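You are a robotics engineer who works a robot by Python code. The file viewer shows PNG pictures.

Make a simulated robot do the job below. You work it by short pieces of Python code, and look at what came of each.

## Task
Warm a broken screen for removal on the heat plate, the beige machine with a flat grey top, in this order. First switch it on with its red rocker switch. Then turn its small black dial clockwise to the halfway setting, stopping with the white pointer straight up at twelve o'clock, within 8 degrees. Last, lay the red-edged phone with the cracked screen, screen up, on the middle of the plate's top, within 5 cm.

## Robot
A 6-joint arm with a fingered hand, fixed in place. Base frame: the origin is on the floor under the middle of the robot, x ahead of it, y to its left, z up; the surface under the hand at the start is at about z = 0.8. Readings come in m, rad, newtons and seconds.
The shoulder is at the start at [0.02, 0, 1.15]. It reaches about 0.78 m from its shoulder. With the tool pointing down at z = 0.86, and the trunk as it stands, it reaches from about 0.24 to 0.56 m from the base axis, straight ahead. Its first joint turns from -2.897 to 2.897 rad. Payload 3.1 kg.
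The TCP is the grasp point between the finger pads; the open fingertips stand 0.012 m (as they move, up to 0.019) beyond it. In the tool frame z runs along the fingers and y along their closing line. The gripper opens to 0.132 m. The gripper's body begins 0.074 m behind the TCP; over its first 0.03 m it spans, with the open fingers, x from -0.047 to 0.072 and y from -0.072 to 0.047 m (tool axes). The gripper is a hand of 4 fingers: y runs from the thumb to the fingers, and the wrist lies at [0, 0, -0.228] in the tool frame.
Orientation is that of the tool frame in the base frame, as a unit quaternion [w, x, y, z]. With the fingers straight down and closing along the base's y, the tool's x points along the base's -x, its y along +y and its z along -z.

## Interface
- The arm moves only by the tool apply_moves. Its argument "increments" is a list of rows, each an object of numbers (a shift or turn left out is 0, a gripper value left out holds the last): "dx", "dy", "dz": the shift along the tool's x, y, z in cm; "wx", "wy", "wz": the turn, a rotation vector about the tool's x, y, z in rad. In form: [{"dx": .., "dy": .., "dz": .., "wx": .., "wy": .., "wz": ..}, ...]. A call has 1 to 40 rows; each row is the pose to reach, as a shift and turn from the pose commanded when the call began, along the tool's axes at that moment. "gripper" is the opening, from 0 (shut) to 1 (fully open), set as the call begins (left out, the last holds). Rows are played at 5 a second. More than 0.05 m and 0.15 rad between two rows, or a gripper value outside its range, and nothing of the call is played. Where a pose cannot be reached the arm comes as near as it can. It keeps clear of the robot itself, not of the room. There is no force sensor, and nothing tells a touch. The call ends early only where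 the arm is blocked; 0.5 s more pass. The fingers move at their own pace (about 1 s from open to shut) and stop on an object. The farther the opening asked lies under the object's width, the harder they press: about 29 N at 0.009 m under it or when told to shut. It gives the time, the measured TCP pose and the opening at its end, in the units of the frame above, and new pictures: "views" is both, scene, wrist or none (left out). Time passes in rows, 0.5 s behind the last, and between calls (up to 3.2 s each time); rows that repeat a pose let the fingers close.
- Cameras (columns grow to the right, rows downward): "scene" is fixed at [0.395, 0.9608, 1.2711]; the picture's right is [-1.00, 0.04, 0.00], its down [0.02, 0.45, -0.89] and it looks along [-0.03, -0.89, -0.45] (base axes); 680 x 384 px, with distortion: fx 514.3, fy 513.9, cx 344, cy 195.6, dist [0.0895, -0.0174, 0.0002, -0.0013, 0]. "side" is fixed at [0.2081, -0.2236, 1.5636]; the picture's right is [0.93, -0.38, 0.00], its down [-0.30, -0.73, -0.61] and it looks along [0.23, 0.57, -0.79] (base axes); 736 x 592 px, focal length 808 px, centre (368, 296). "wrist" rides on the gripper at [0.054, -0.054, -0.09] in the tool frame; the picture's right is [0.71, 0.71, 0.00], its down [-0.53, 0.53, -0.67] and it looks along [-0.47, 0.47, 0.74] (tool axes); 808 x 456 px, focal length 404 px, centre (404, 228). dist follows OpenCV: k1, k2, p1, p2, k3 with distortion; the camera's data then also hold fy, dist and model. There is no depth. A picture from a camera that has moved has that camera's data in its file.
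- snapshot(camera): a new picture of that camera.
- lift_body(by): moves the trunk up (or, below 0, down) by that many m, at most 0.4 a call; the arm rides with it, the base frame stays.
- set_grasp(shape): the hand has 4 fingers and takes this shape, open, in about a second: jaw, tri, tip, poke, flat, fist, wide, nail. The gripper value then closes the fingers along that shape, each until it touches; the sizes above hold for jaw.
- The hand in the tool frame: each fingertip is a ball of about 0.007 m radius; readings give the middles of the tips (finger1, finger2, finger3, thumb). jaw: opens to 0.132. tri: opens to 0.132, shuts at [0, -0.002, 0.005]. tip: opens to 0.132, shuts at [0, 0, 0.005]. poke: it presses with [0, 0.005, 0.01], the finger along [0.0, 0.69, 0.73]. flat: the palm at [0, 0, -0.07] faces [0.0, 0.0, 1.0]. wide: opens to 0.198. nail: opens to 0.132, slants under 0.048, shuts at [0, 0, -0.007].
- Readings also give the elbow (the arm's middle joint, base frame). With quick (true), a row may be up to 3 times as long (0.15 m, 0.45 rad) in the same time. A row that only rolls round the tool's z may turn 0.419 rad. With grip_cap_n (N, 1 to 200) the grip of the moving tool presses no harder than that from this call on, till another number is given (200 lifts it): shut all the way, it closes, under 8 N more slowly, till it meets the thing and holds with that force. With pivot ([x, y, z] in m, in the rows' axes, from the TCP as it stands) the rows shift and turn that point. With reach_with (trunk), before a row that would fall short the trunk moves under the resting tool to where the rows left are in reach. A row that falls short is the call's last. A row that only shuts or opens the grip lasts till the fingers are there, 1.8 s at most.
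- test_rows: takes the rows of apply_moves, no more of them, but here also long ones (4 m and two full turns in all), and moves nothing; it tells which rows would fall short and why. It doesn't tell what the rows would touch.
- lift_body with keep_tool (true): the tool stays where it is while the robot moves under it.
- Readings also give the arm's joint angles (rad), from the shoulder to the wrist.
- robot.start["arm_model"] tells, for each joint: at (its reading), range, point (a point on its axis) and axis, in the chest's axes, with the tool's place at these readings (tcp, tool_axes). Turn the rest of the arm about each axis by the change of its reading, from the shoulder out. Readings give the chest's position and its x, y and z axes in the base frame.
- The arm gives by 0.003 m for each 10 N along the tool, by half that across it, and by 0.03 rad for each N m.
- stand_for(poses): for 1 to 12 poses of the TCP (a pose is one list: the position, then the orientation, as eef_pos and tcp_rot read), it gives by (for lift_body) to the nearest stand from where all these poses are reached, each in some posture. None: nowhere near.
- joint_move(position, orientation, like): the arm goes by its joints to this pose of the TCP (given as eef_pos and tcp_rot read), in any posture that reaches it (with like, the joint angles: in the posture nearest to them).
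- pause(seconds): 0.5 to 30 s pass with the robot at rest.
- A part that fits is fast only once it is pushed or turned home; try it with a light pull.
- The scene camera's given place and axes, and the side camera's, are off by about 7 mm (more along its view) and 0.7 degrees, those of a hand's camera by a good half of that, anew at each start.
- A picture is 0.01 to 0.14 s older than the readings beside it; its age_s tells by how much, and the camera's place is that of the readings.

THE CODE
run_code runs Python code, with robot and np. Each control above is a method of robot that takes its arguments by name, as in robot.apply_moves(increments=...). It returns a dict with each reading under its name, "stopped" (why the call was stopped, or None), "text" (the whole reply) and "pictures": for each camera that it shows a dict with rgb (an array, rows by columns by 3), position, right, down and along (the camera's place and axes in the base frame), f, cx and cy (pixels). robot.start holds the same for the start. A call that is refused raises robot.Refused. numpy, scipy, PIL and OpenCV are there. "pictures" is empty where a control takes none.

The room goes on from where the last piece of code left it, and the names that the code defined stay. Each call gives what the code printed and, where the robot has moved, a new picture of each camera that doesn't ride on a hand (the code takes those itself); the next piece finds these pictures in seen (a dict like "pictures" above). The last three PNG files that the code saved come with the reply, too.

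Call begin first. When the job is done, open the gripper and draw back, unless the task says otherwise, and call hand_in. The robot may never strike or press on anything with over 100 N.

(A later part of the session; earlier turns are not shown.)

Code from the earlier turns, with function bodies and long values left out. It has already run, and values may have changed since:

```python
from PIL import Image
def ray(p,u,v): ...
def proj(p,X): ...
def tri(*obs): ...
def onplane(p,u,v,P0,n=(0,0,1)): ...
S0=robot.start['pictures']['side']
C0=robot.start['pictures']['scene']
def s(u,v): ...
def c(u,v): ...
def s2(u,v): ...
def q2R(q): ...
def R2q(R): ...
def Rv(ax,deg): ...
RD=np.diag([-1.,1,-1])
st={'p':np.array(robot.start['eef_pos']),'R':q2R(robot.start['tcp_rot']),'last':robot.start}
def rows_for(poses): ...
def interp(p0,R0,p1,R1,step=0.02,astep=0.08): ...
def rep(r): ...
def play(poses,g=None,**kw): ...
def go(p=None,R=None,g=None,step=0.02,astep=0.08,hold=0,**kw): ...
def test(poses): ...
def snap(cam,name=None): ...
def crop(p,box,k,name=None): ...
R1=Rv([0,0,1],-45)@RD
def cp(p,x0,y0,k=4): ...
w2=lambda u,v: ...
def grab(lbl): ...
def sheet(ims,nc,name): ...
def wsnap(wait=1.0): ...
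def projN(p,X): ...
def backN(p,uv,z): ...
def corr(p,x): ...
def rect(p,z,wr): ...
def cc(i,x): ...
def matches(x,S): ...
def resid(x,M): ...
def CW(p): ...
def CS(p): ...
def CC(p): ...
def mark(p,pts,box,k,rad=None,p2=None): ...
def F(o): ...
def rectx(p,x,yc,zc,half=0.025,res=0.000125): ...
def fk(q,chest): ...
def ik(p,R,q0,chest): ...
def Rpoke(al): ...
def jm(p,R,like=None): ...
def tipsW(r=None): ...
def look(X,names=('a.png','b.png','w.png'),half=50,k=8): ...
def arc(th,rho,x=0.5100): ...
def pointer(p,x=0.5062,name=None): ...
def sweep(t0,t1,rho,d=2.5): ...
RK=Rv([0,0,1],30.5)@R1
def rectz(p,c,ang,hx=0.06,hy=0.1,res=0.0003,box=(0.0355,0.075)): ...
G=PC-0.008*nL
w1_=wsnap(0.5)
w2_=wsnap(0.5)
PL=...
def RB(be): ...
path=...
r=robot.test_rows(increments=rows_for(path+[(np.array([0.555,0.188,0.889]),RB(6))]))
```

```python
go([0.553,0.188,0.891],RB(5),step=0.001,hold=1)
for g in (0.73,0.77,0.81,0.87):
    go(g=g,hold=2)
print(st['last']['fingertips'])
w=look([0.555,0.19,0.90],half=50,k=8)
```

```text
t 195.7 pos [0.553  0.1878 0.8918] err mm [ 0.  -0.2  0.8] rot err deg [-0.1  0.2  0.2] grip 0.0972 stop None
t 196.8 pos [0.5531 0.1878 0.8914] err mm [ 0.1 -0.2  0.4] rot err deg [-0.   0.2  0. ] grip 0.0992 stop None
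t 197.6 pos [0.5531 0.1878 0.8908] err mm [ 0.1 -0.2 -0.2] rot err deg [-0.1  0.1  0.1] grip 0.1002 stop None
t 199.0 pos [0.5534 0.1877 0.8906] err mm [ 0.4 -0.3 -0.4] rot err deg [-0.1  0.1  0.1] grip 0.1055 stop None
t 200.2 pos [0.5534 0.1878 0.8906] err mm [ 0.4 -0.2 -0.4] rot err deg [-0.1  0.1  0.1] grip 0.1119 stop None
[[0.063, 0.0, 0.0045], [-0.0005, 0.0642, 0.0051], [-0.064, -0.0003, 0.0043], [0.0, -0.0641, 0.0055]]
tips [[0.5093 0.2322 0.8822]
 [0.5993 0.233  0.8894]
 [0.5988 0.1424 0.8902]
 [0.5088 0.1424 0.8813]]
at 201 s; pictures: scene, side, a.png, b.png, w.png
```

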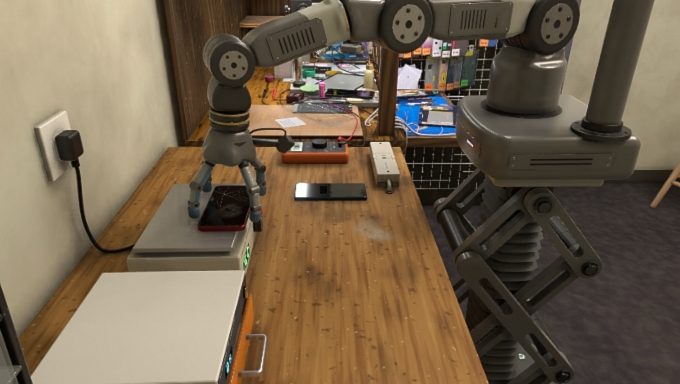

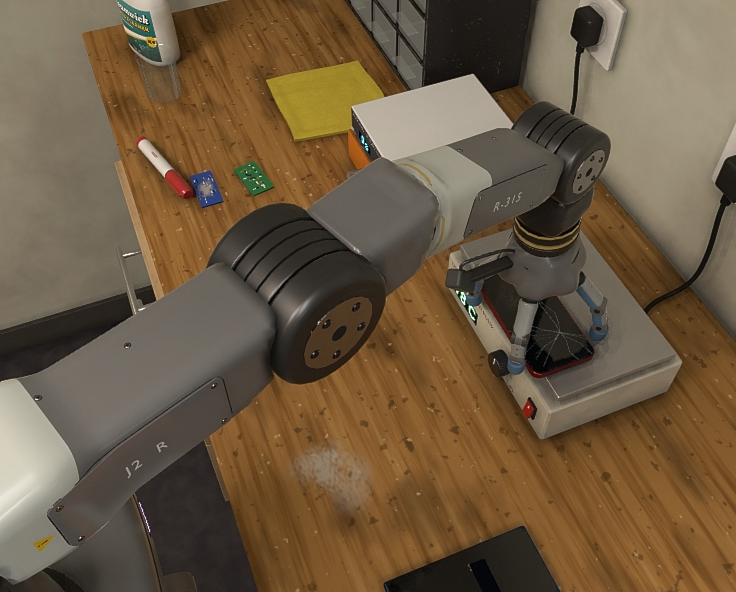

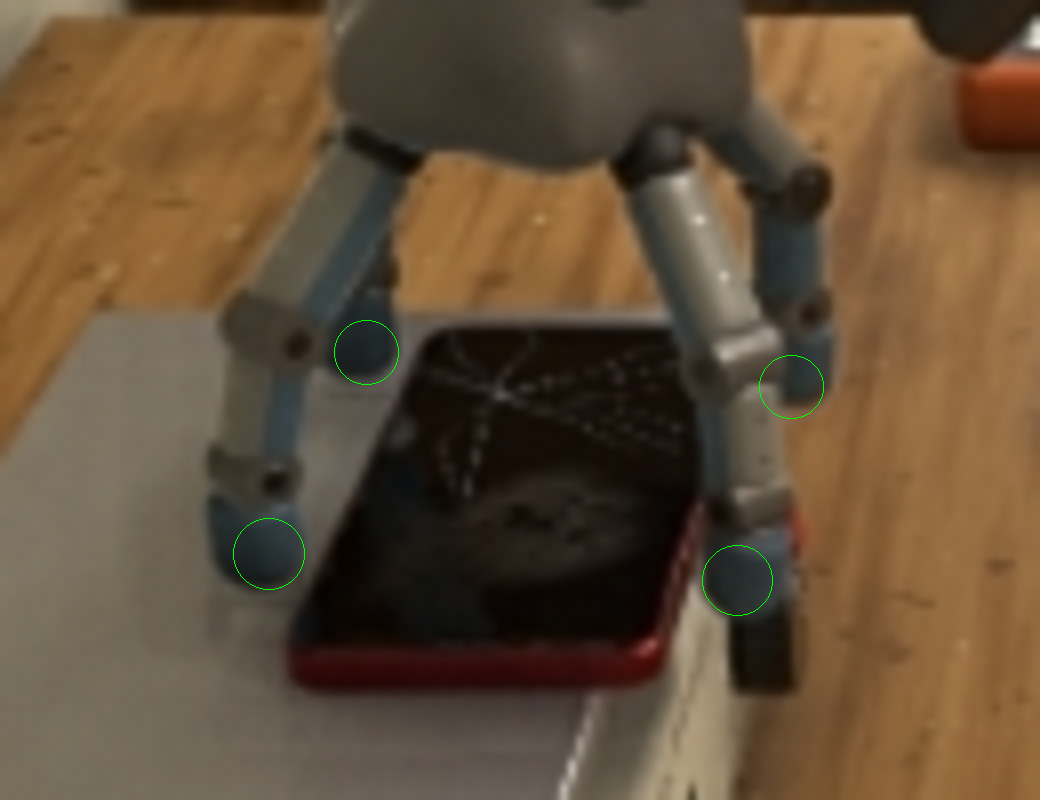

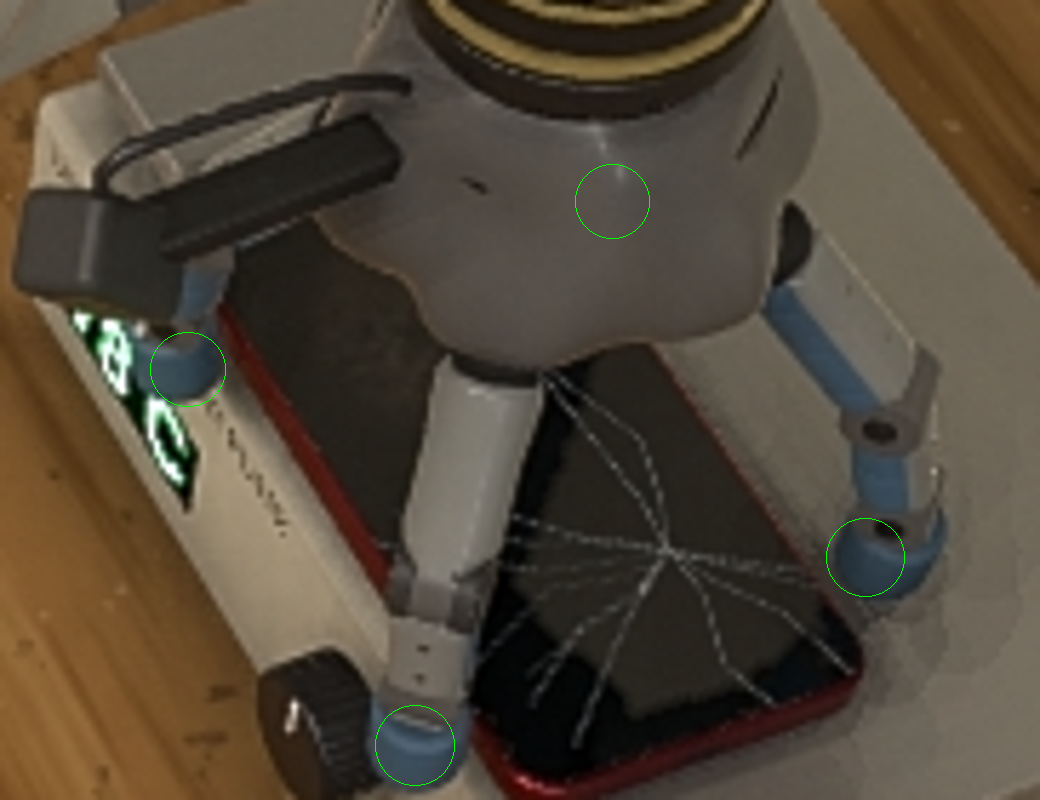

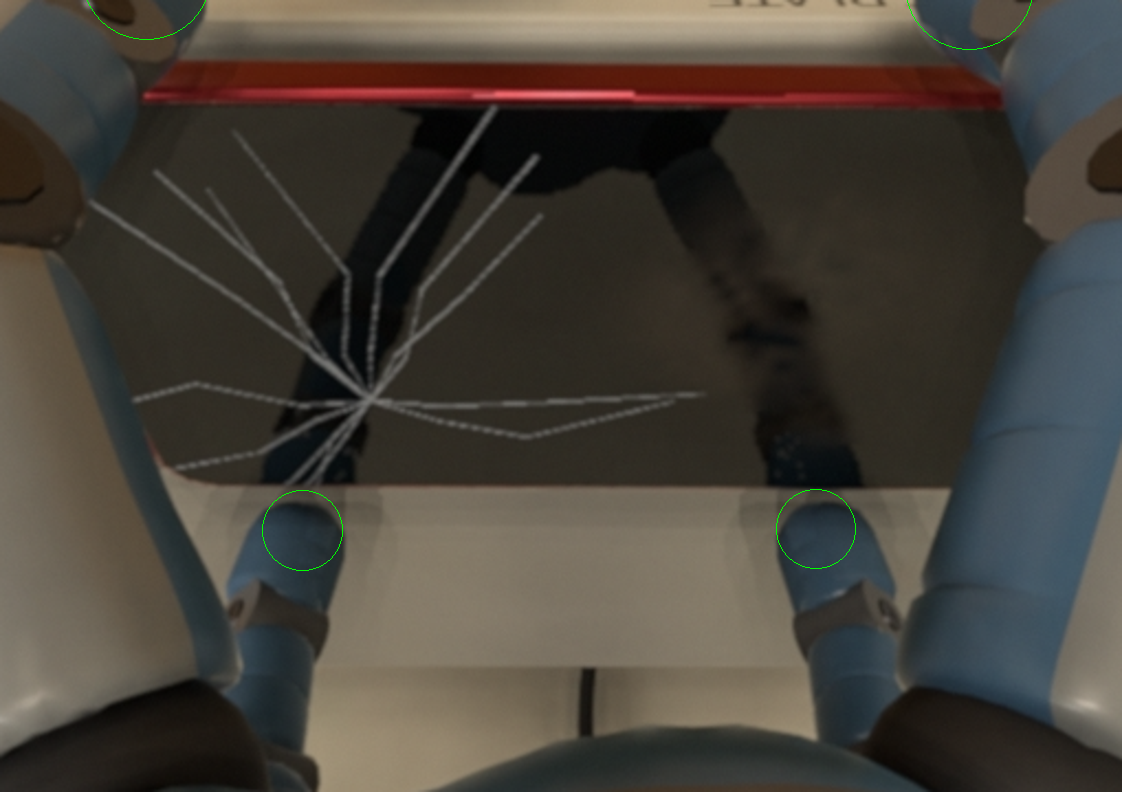

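```python
ft=np.array(st['last']['fingertips']); mid=(ft[0]+ft[3])/2; print(mid)
def pp(x,y,z,be): R=RB(be); return (np.array([x,y,z])-R@mid,R)
def lin(a,b,n): return [pp(*(np.array(a)+(np.array(b)-np.array(a))*i/n)) for i in range(1,n+1)]
A0=(0.509,0.1875,0.882,5);A1=(0.508,0.194,0.886,20);A2=(0.535,0.199,0.8858,20);A3=(0.5595,0.204,0.8858,20)
r=robot.test_rows(increments=rows_for(lin(A0,A1,8)+lin(A1,A2,12)+lin(A2,A3,12))); print(r['text'])
if 'every row is in reach' in r['text']:
    play(lin(A0,A1,10)+[pp(*A1)]); print(tipsW())
    play(lin(A1,A2,14))
    w=look([0.565,0.19,0.90],half=50,k=8)
```

```text
[ 0.0315 -0.0321  0.005 ]
every row is in reach
fingertips at the last pose, as now bent (base frame): [[0.559, 0.25, 0.886], [0.644, 0.25, 0.917], [0.644, 0.159, 0.917], [0.559, 0.159, 0.886]]
t 203.4 pos [0.5493 0.1943 0.9061] err mm [ 0.8 -0.1  0. ] rot err deg [-0.3  0.1  0.1] grip 0.1119 stop None
[[0.5089 0.2387 0.8865]
 [0.594  0.2394 0.9166]
 [0.5932 0.1489 0.9176]
 [0.5086 0.1488 0.8857]]
t 206.5 pos [0.5746 0.1982 0.9057] err mm [-0.9 -1.2 -0.2] rot err deg [-0.3  0.1  0.1] grip 0.1121 stop None
tips [[0.5327 0.2438 0.8848]
 [0.6193 0.2433 0.9166]
 [0.6185 0.1528 0.9173]
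 [0.5339 0.1528 0.8856]]
at 207 s; pictures: scene, side, a.png, b.png, w.png
```

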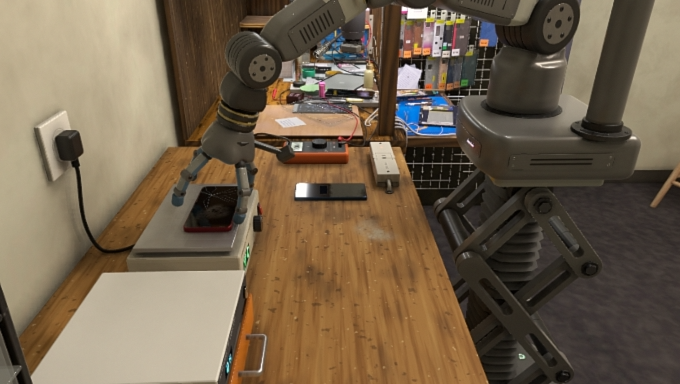

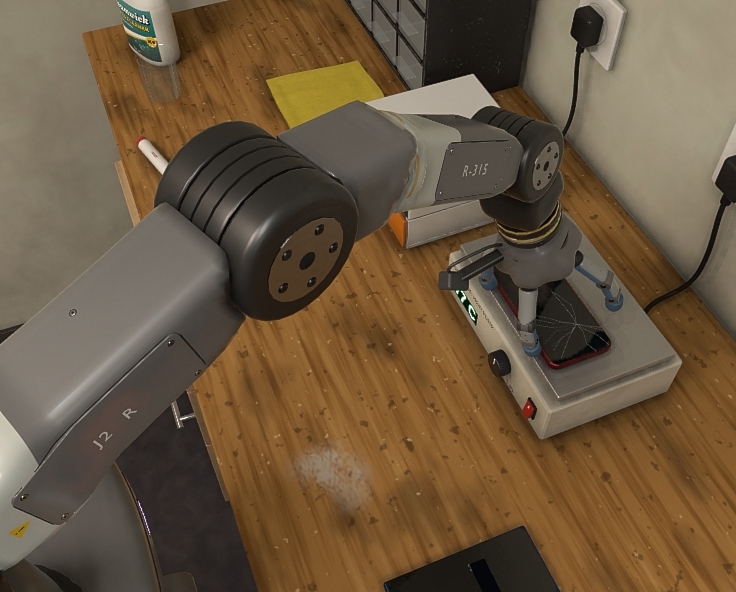

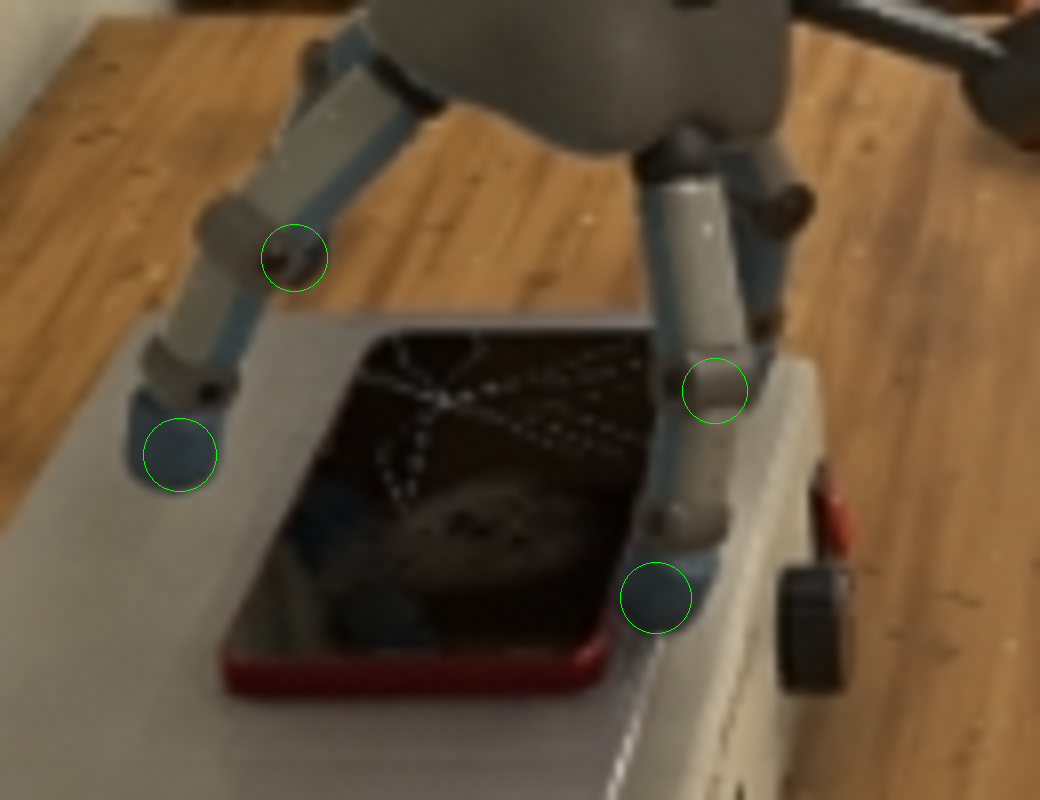

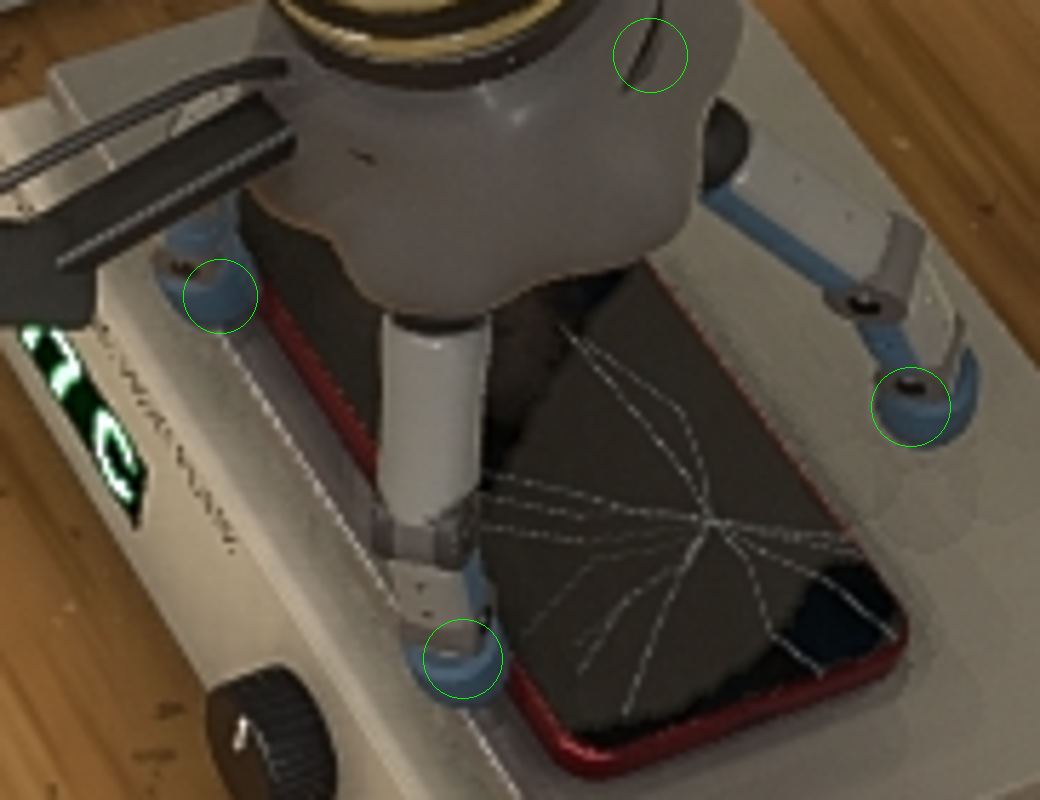

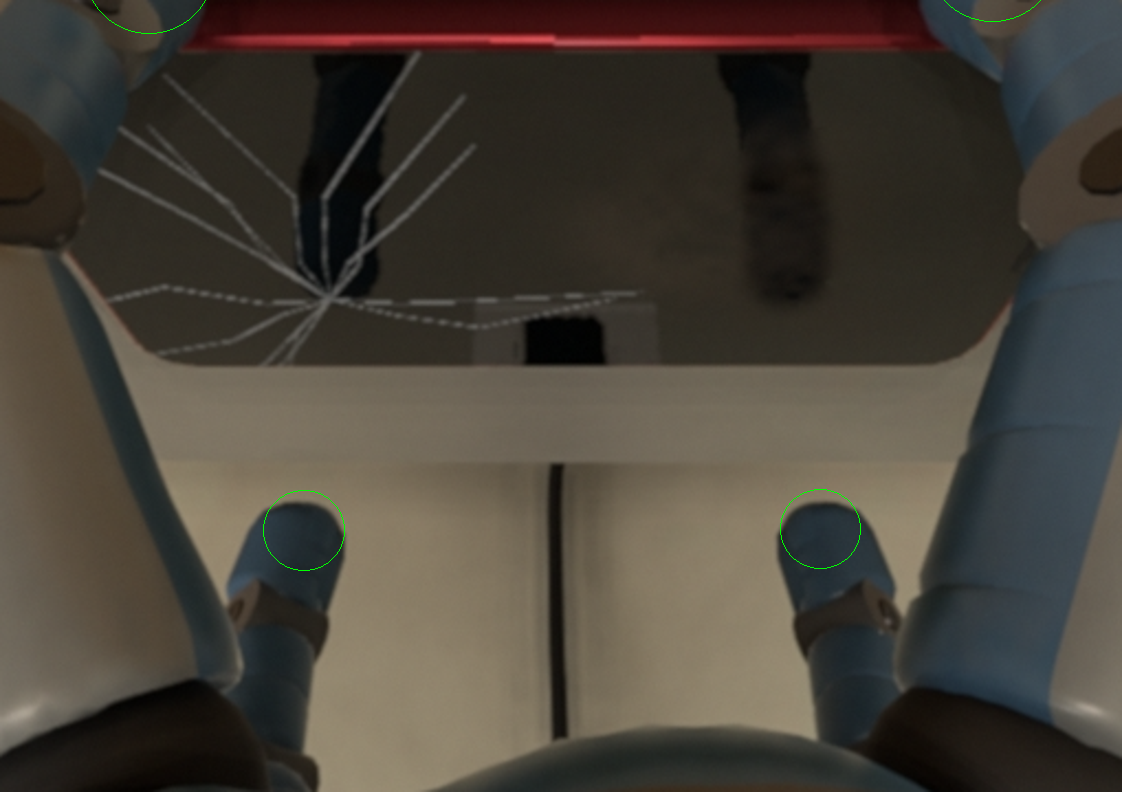

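```python
A4=(0.552,0.204,0.889,20);A5=(0.535,0.204,0.94,20)
play(lin(A2,A3,14)+[pp(*A3)])
play(lin(A3,A4,4)+lin(A4,A5,6))
go([0.42,0.175,0.97],R1,g=1.0)
wt=wsnap(0.8)
go([0.41,0.16,0.89],R1)
wf=wsnap(0.8); a0,i0=pointer(CW(wf))
go([0.33,0.25,0.98],R1); go([0.20,0.41,1.03],Rv([0,0,1],-10)@RD)
robot.pause(seconds=3)
sd=CS(snap('side')); sc=CC(snap('scene'))
ctr=np.array([0.6002,0.204,0.886])
sheet([rectz(p,ctr,0,hx=0.09,hy=0.13,res=0.0004) for p in (sd,sc,CW(wt))],2,'a.png')
Image.fromarray(wf['rgb']).rotate(180).save('w.png')
crop(sd,(430,200,700,450),4,'b.png')
```

```text
t 210.2 pos [0.5997 0.205  0.9069] err mm [-0.3  0.6  1. ] rot err deg [-0.2  0.1  0.1] grip 0.1144 stop None
t 212.6 pos [0.5749 0.2044 0.9587] err mm [-0.6  0.  -1.4] rot err deg [-0.3  0.1  0.1] grip 0.1141 stop None
t 214.8 pos [0.418  0.1757 0.9707] err mm [-2.   0.7  0.7] rot err deg [-0.1 -0.2  0.2] grip 0.1309 stop None
t 217.1 pos [0.4087 0.1596 0.891 ] err mm [-1.3 -0.4  1. ] rot err deg [-0.1 -0.2  0.2] grip 0.1309 stop None
pointer axis 0.7  centroid dir -5.1
t 220.0 pos [0.3289 0.2508 0.979 ] err mm [-1.1  0.8 -1. ] rot err deg [-0.1 -0.2  0.2] grip 0.1309 stop None
t 222.7 pos [0.1978 0.4094 1.0306] err mm [-2.2 -0.6  0.6] rot err deg [ 0.1  0.2 -0.1] grip 0.1309 stop None
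at 226 s; pictures: scene, side, a.png, w.png, b.png
```

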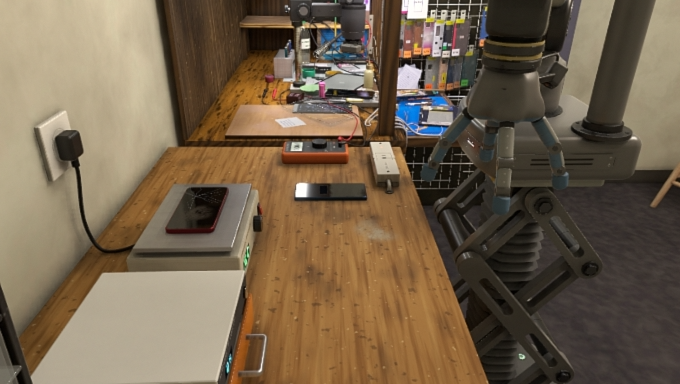

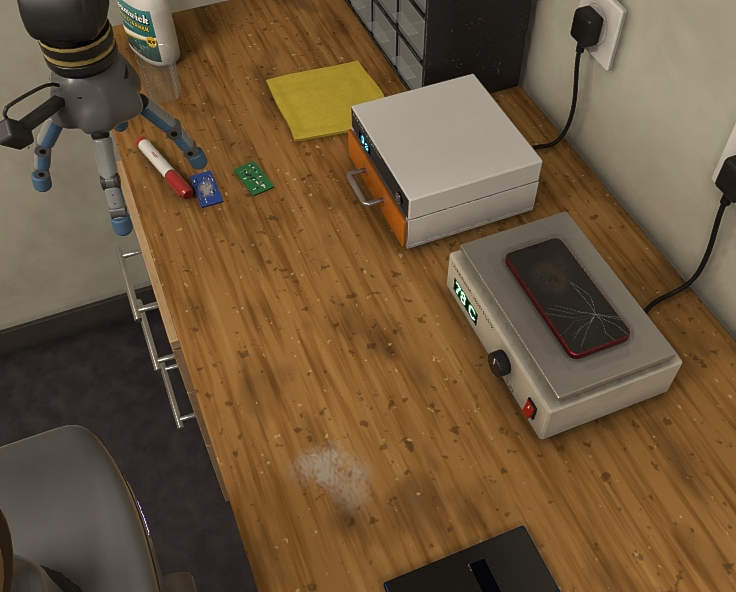

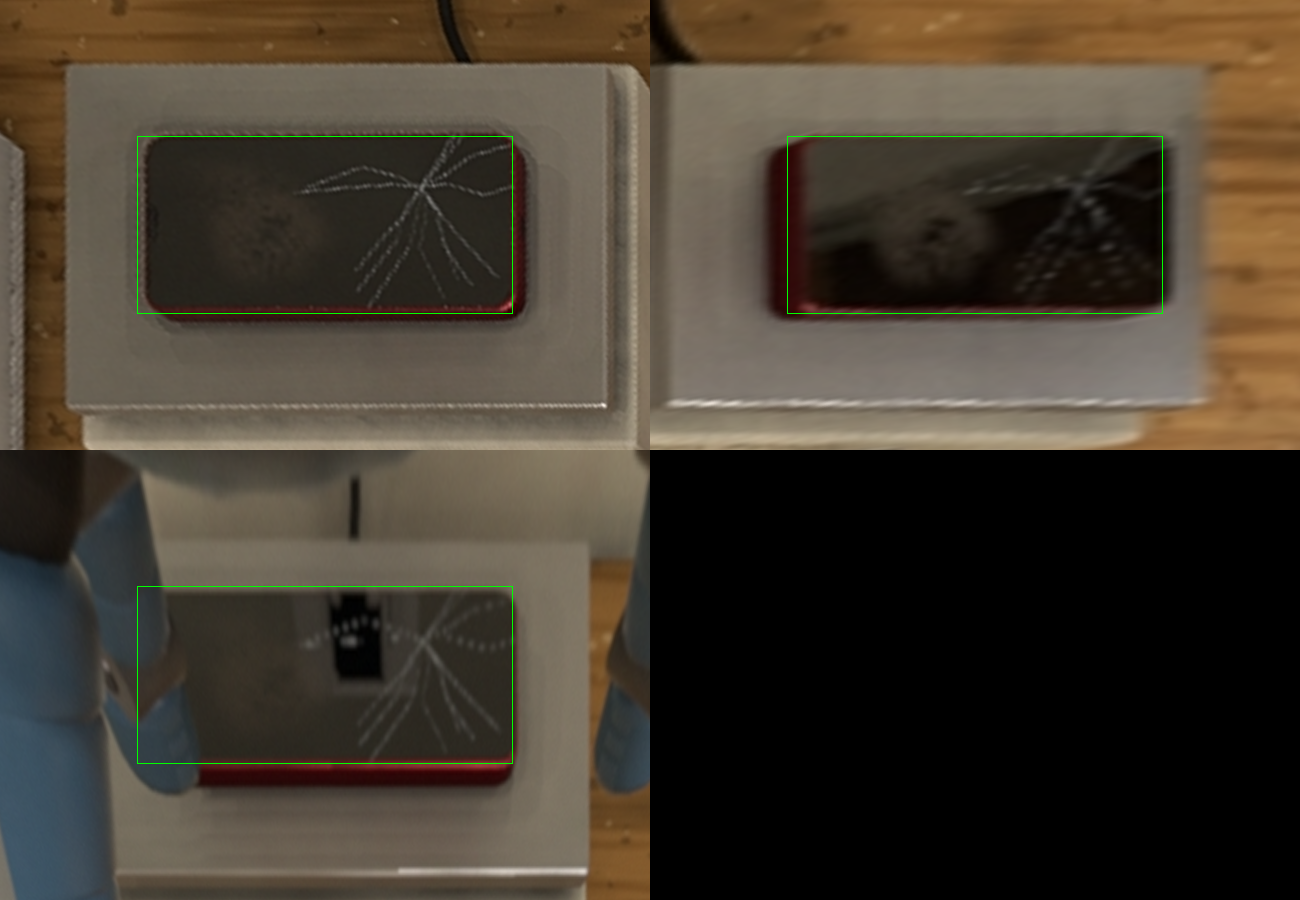

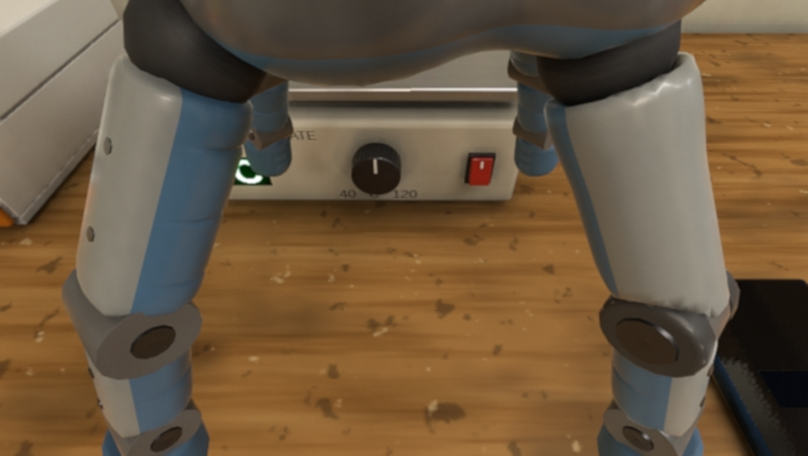

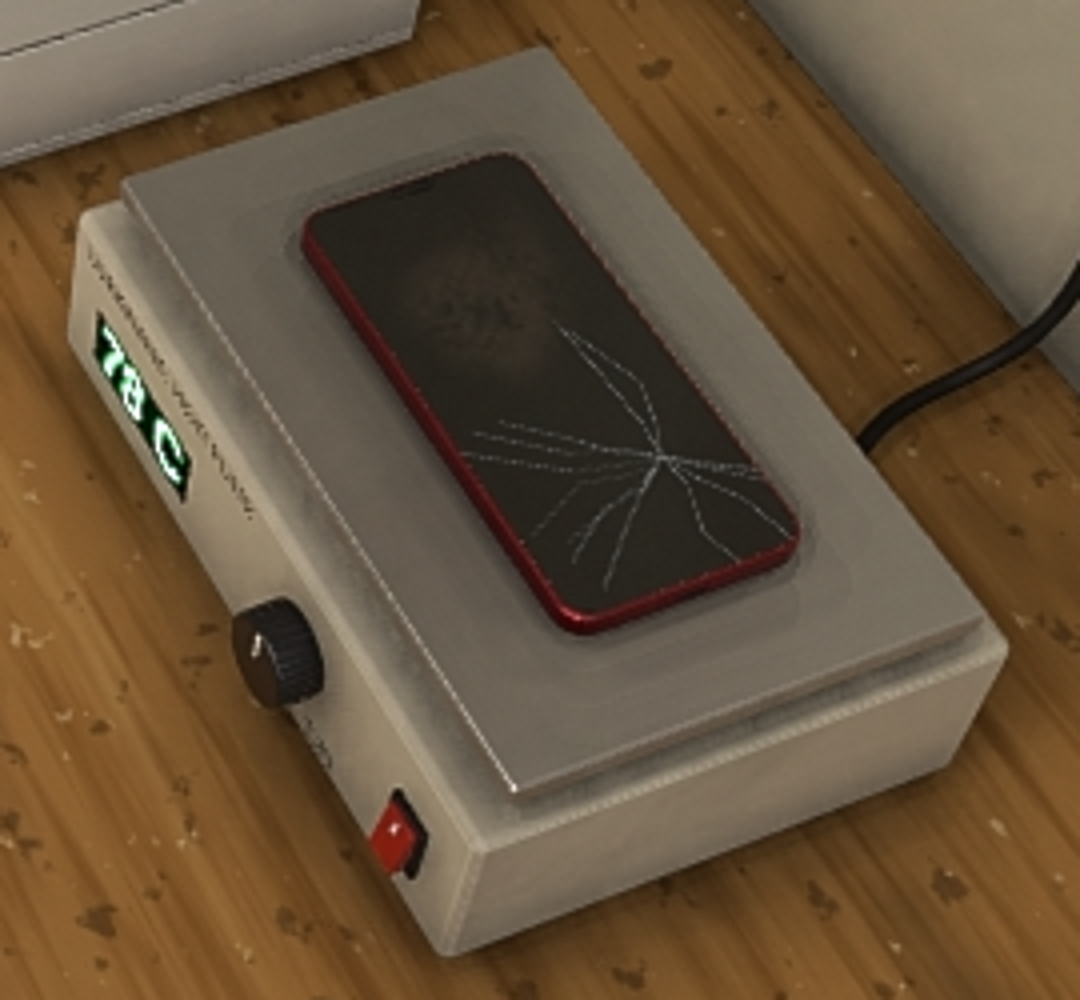

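Request:
hand_in()

```text
Handed in.
```

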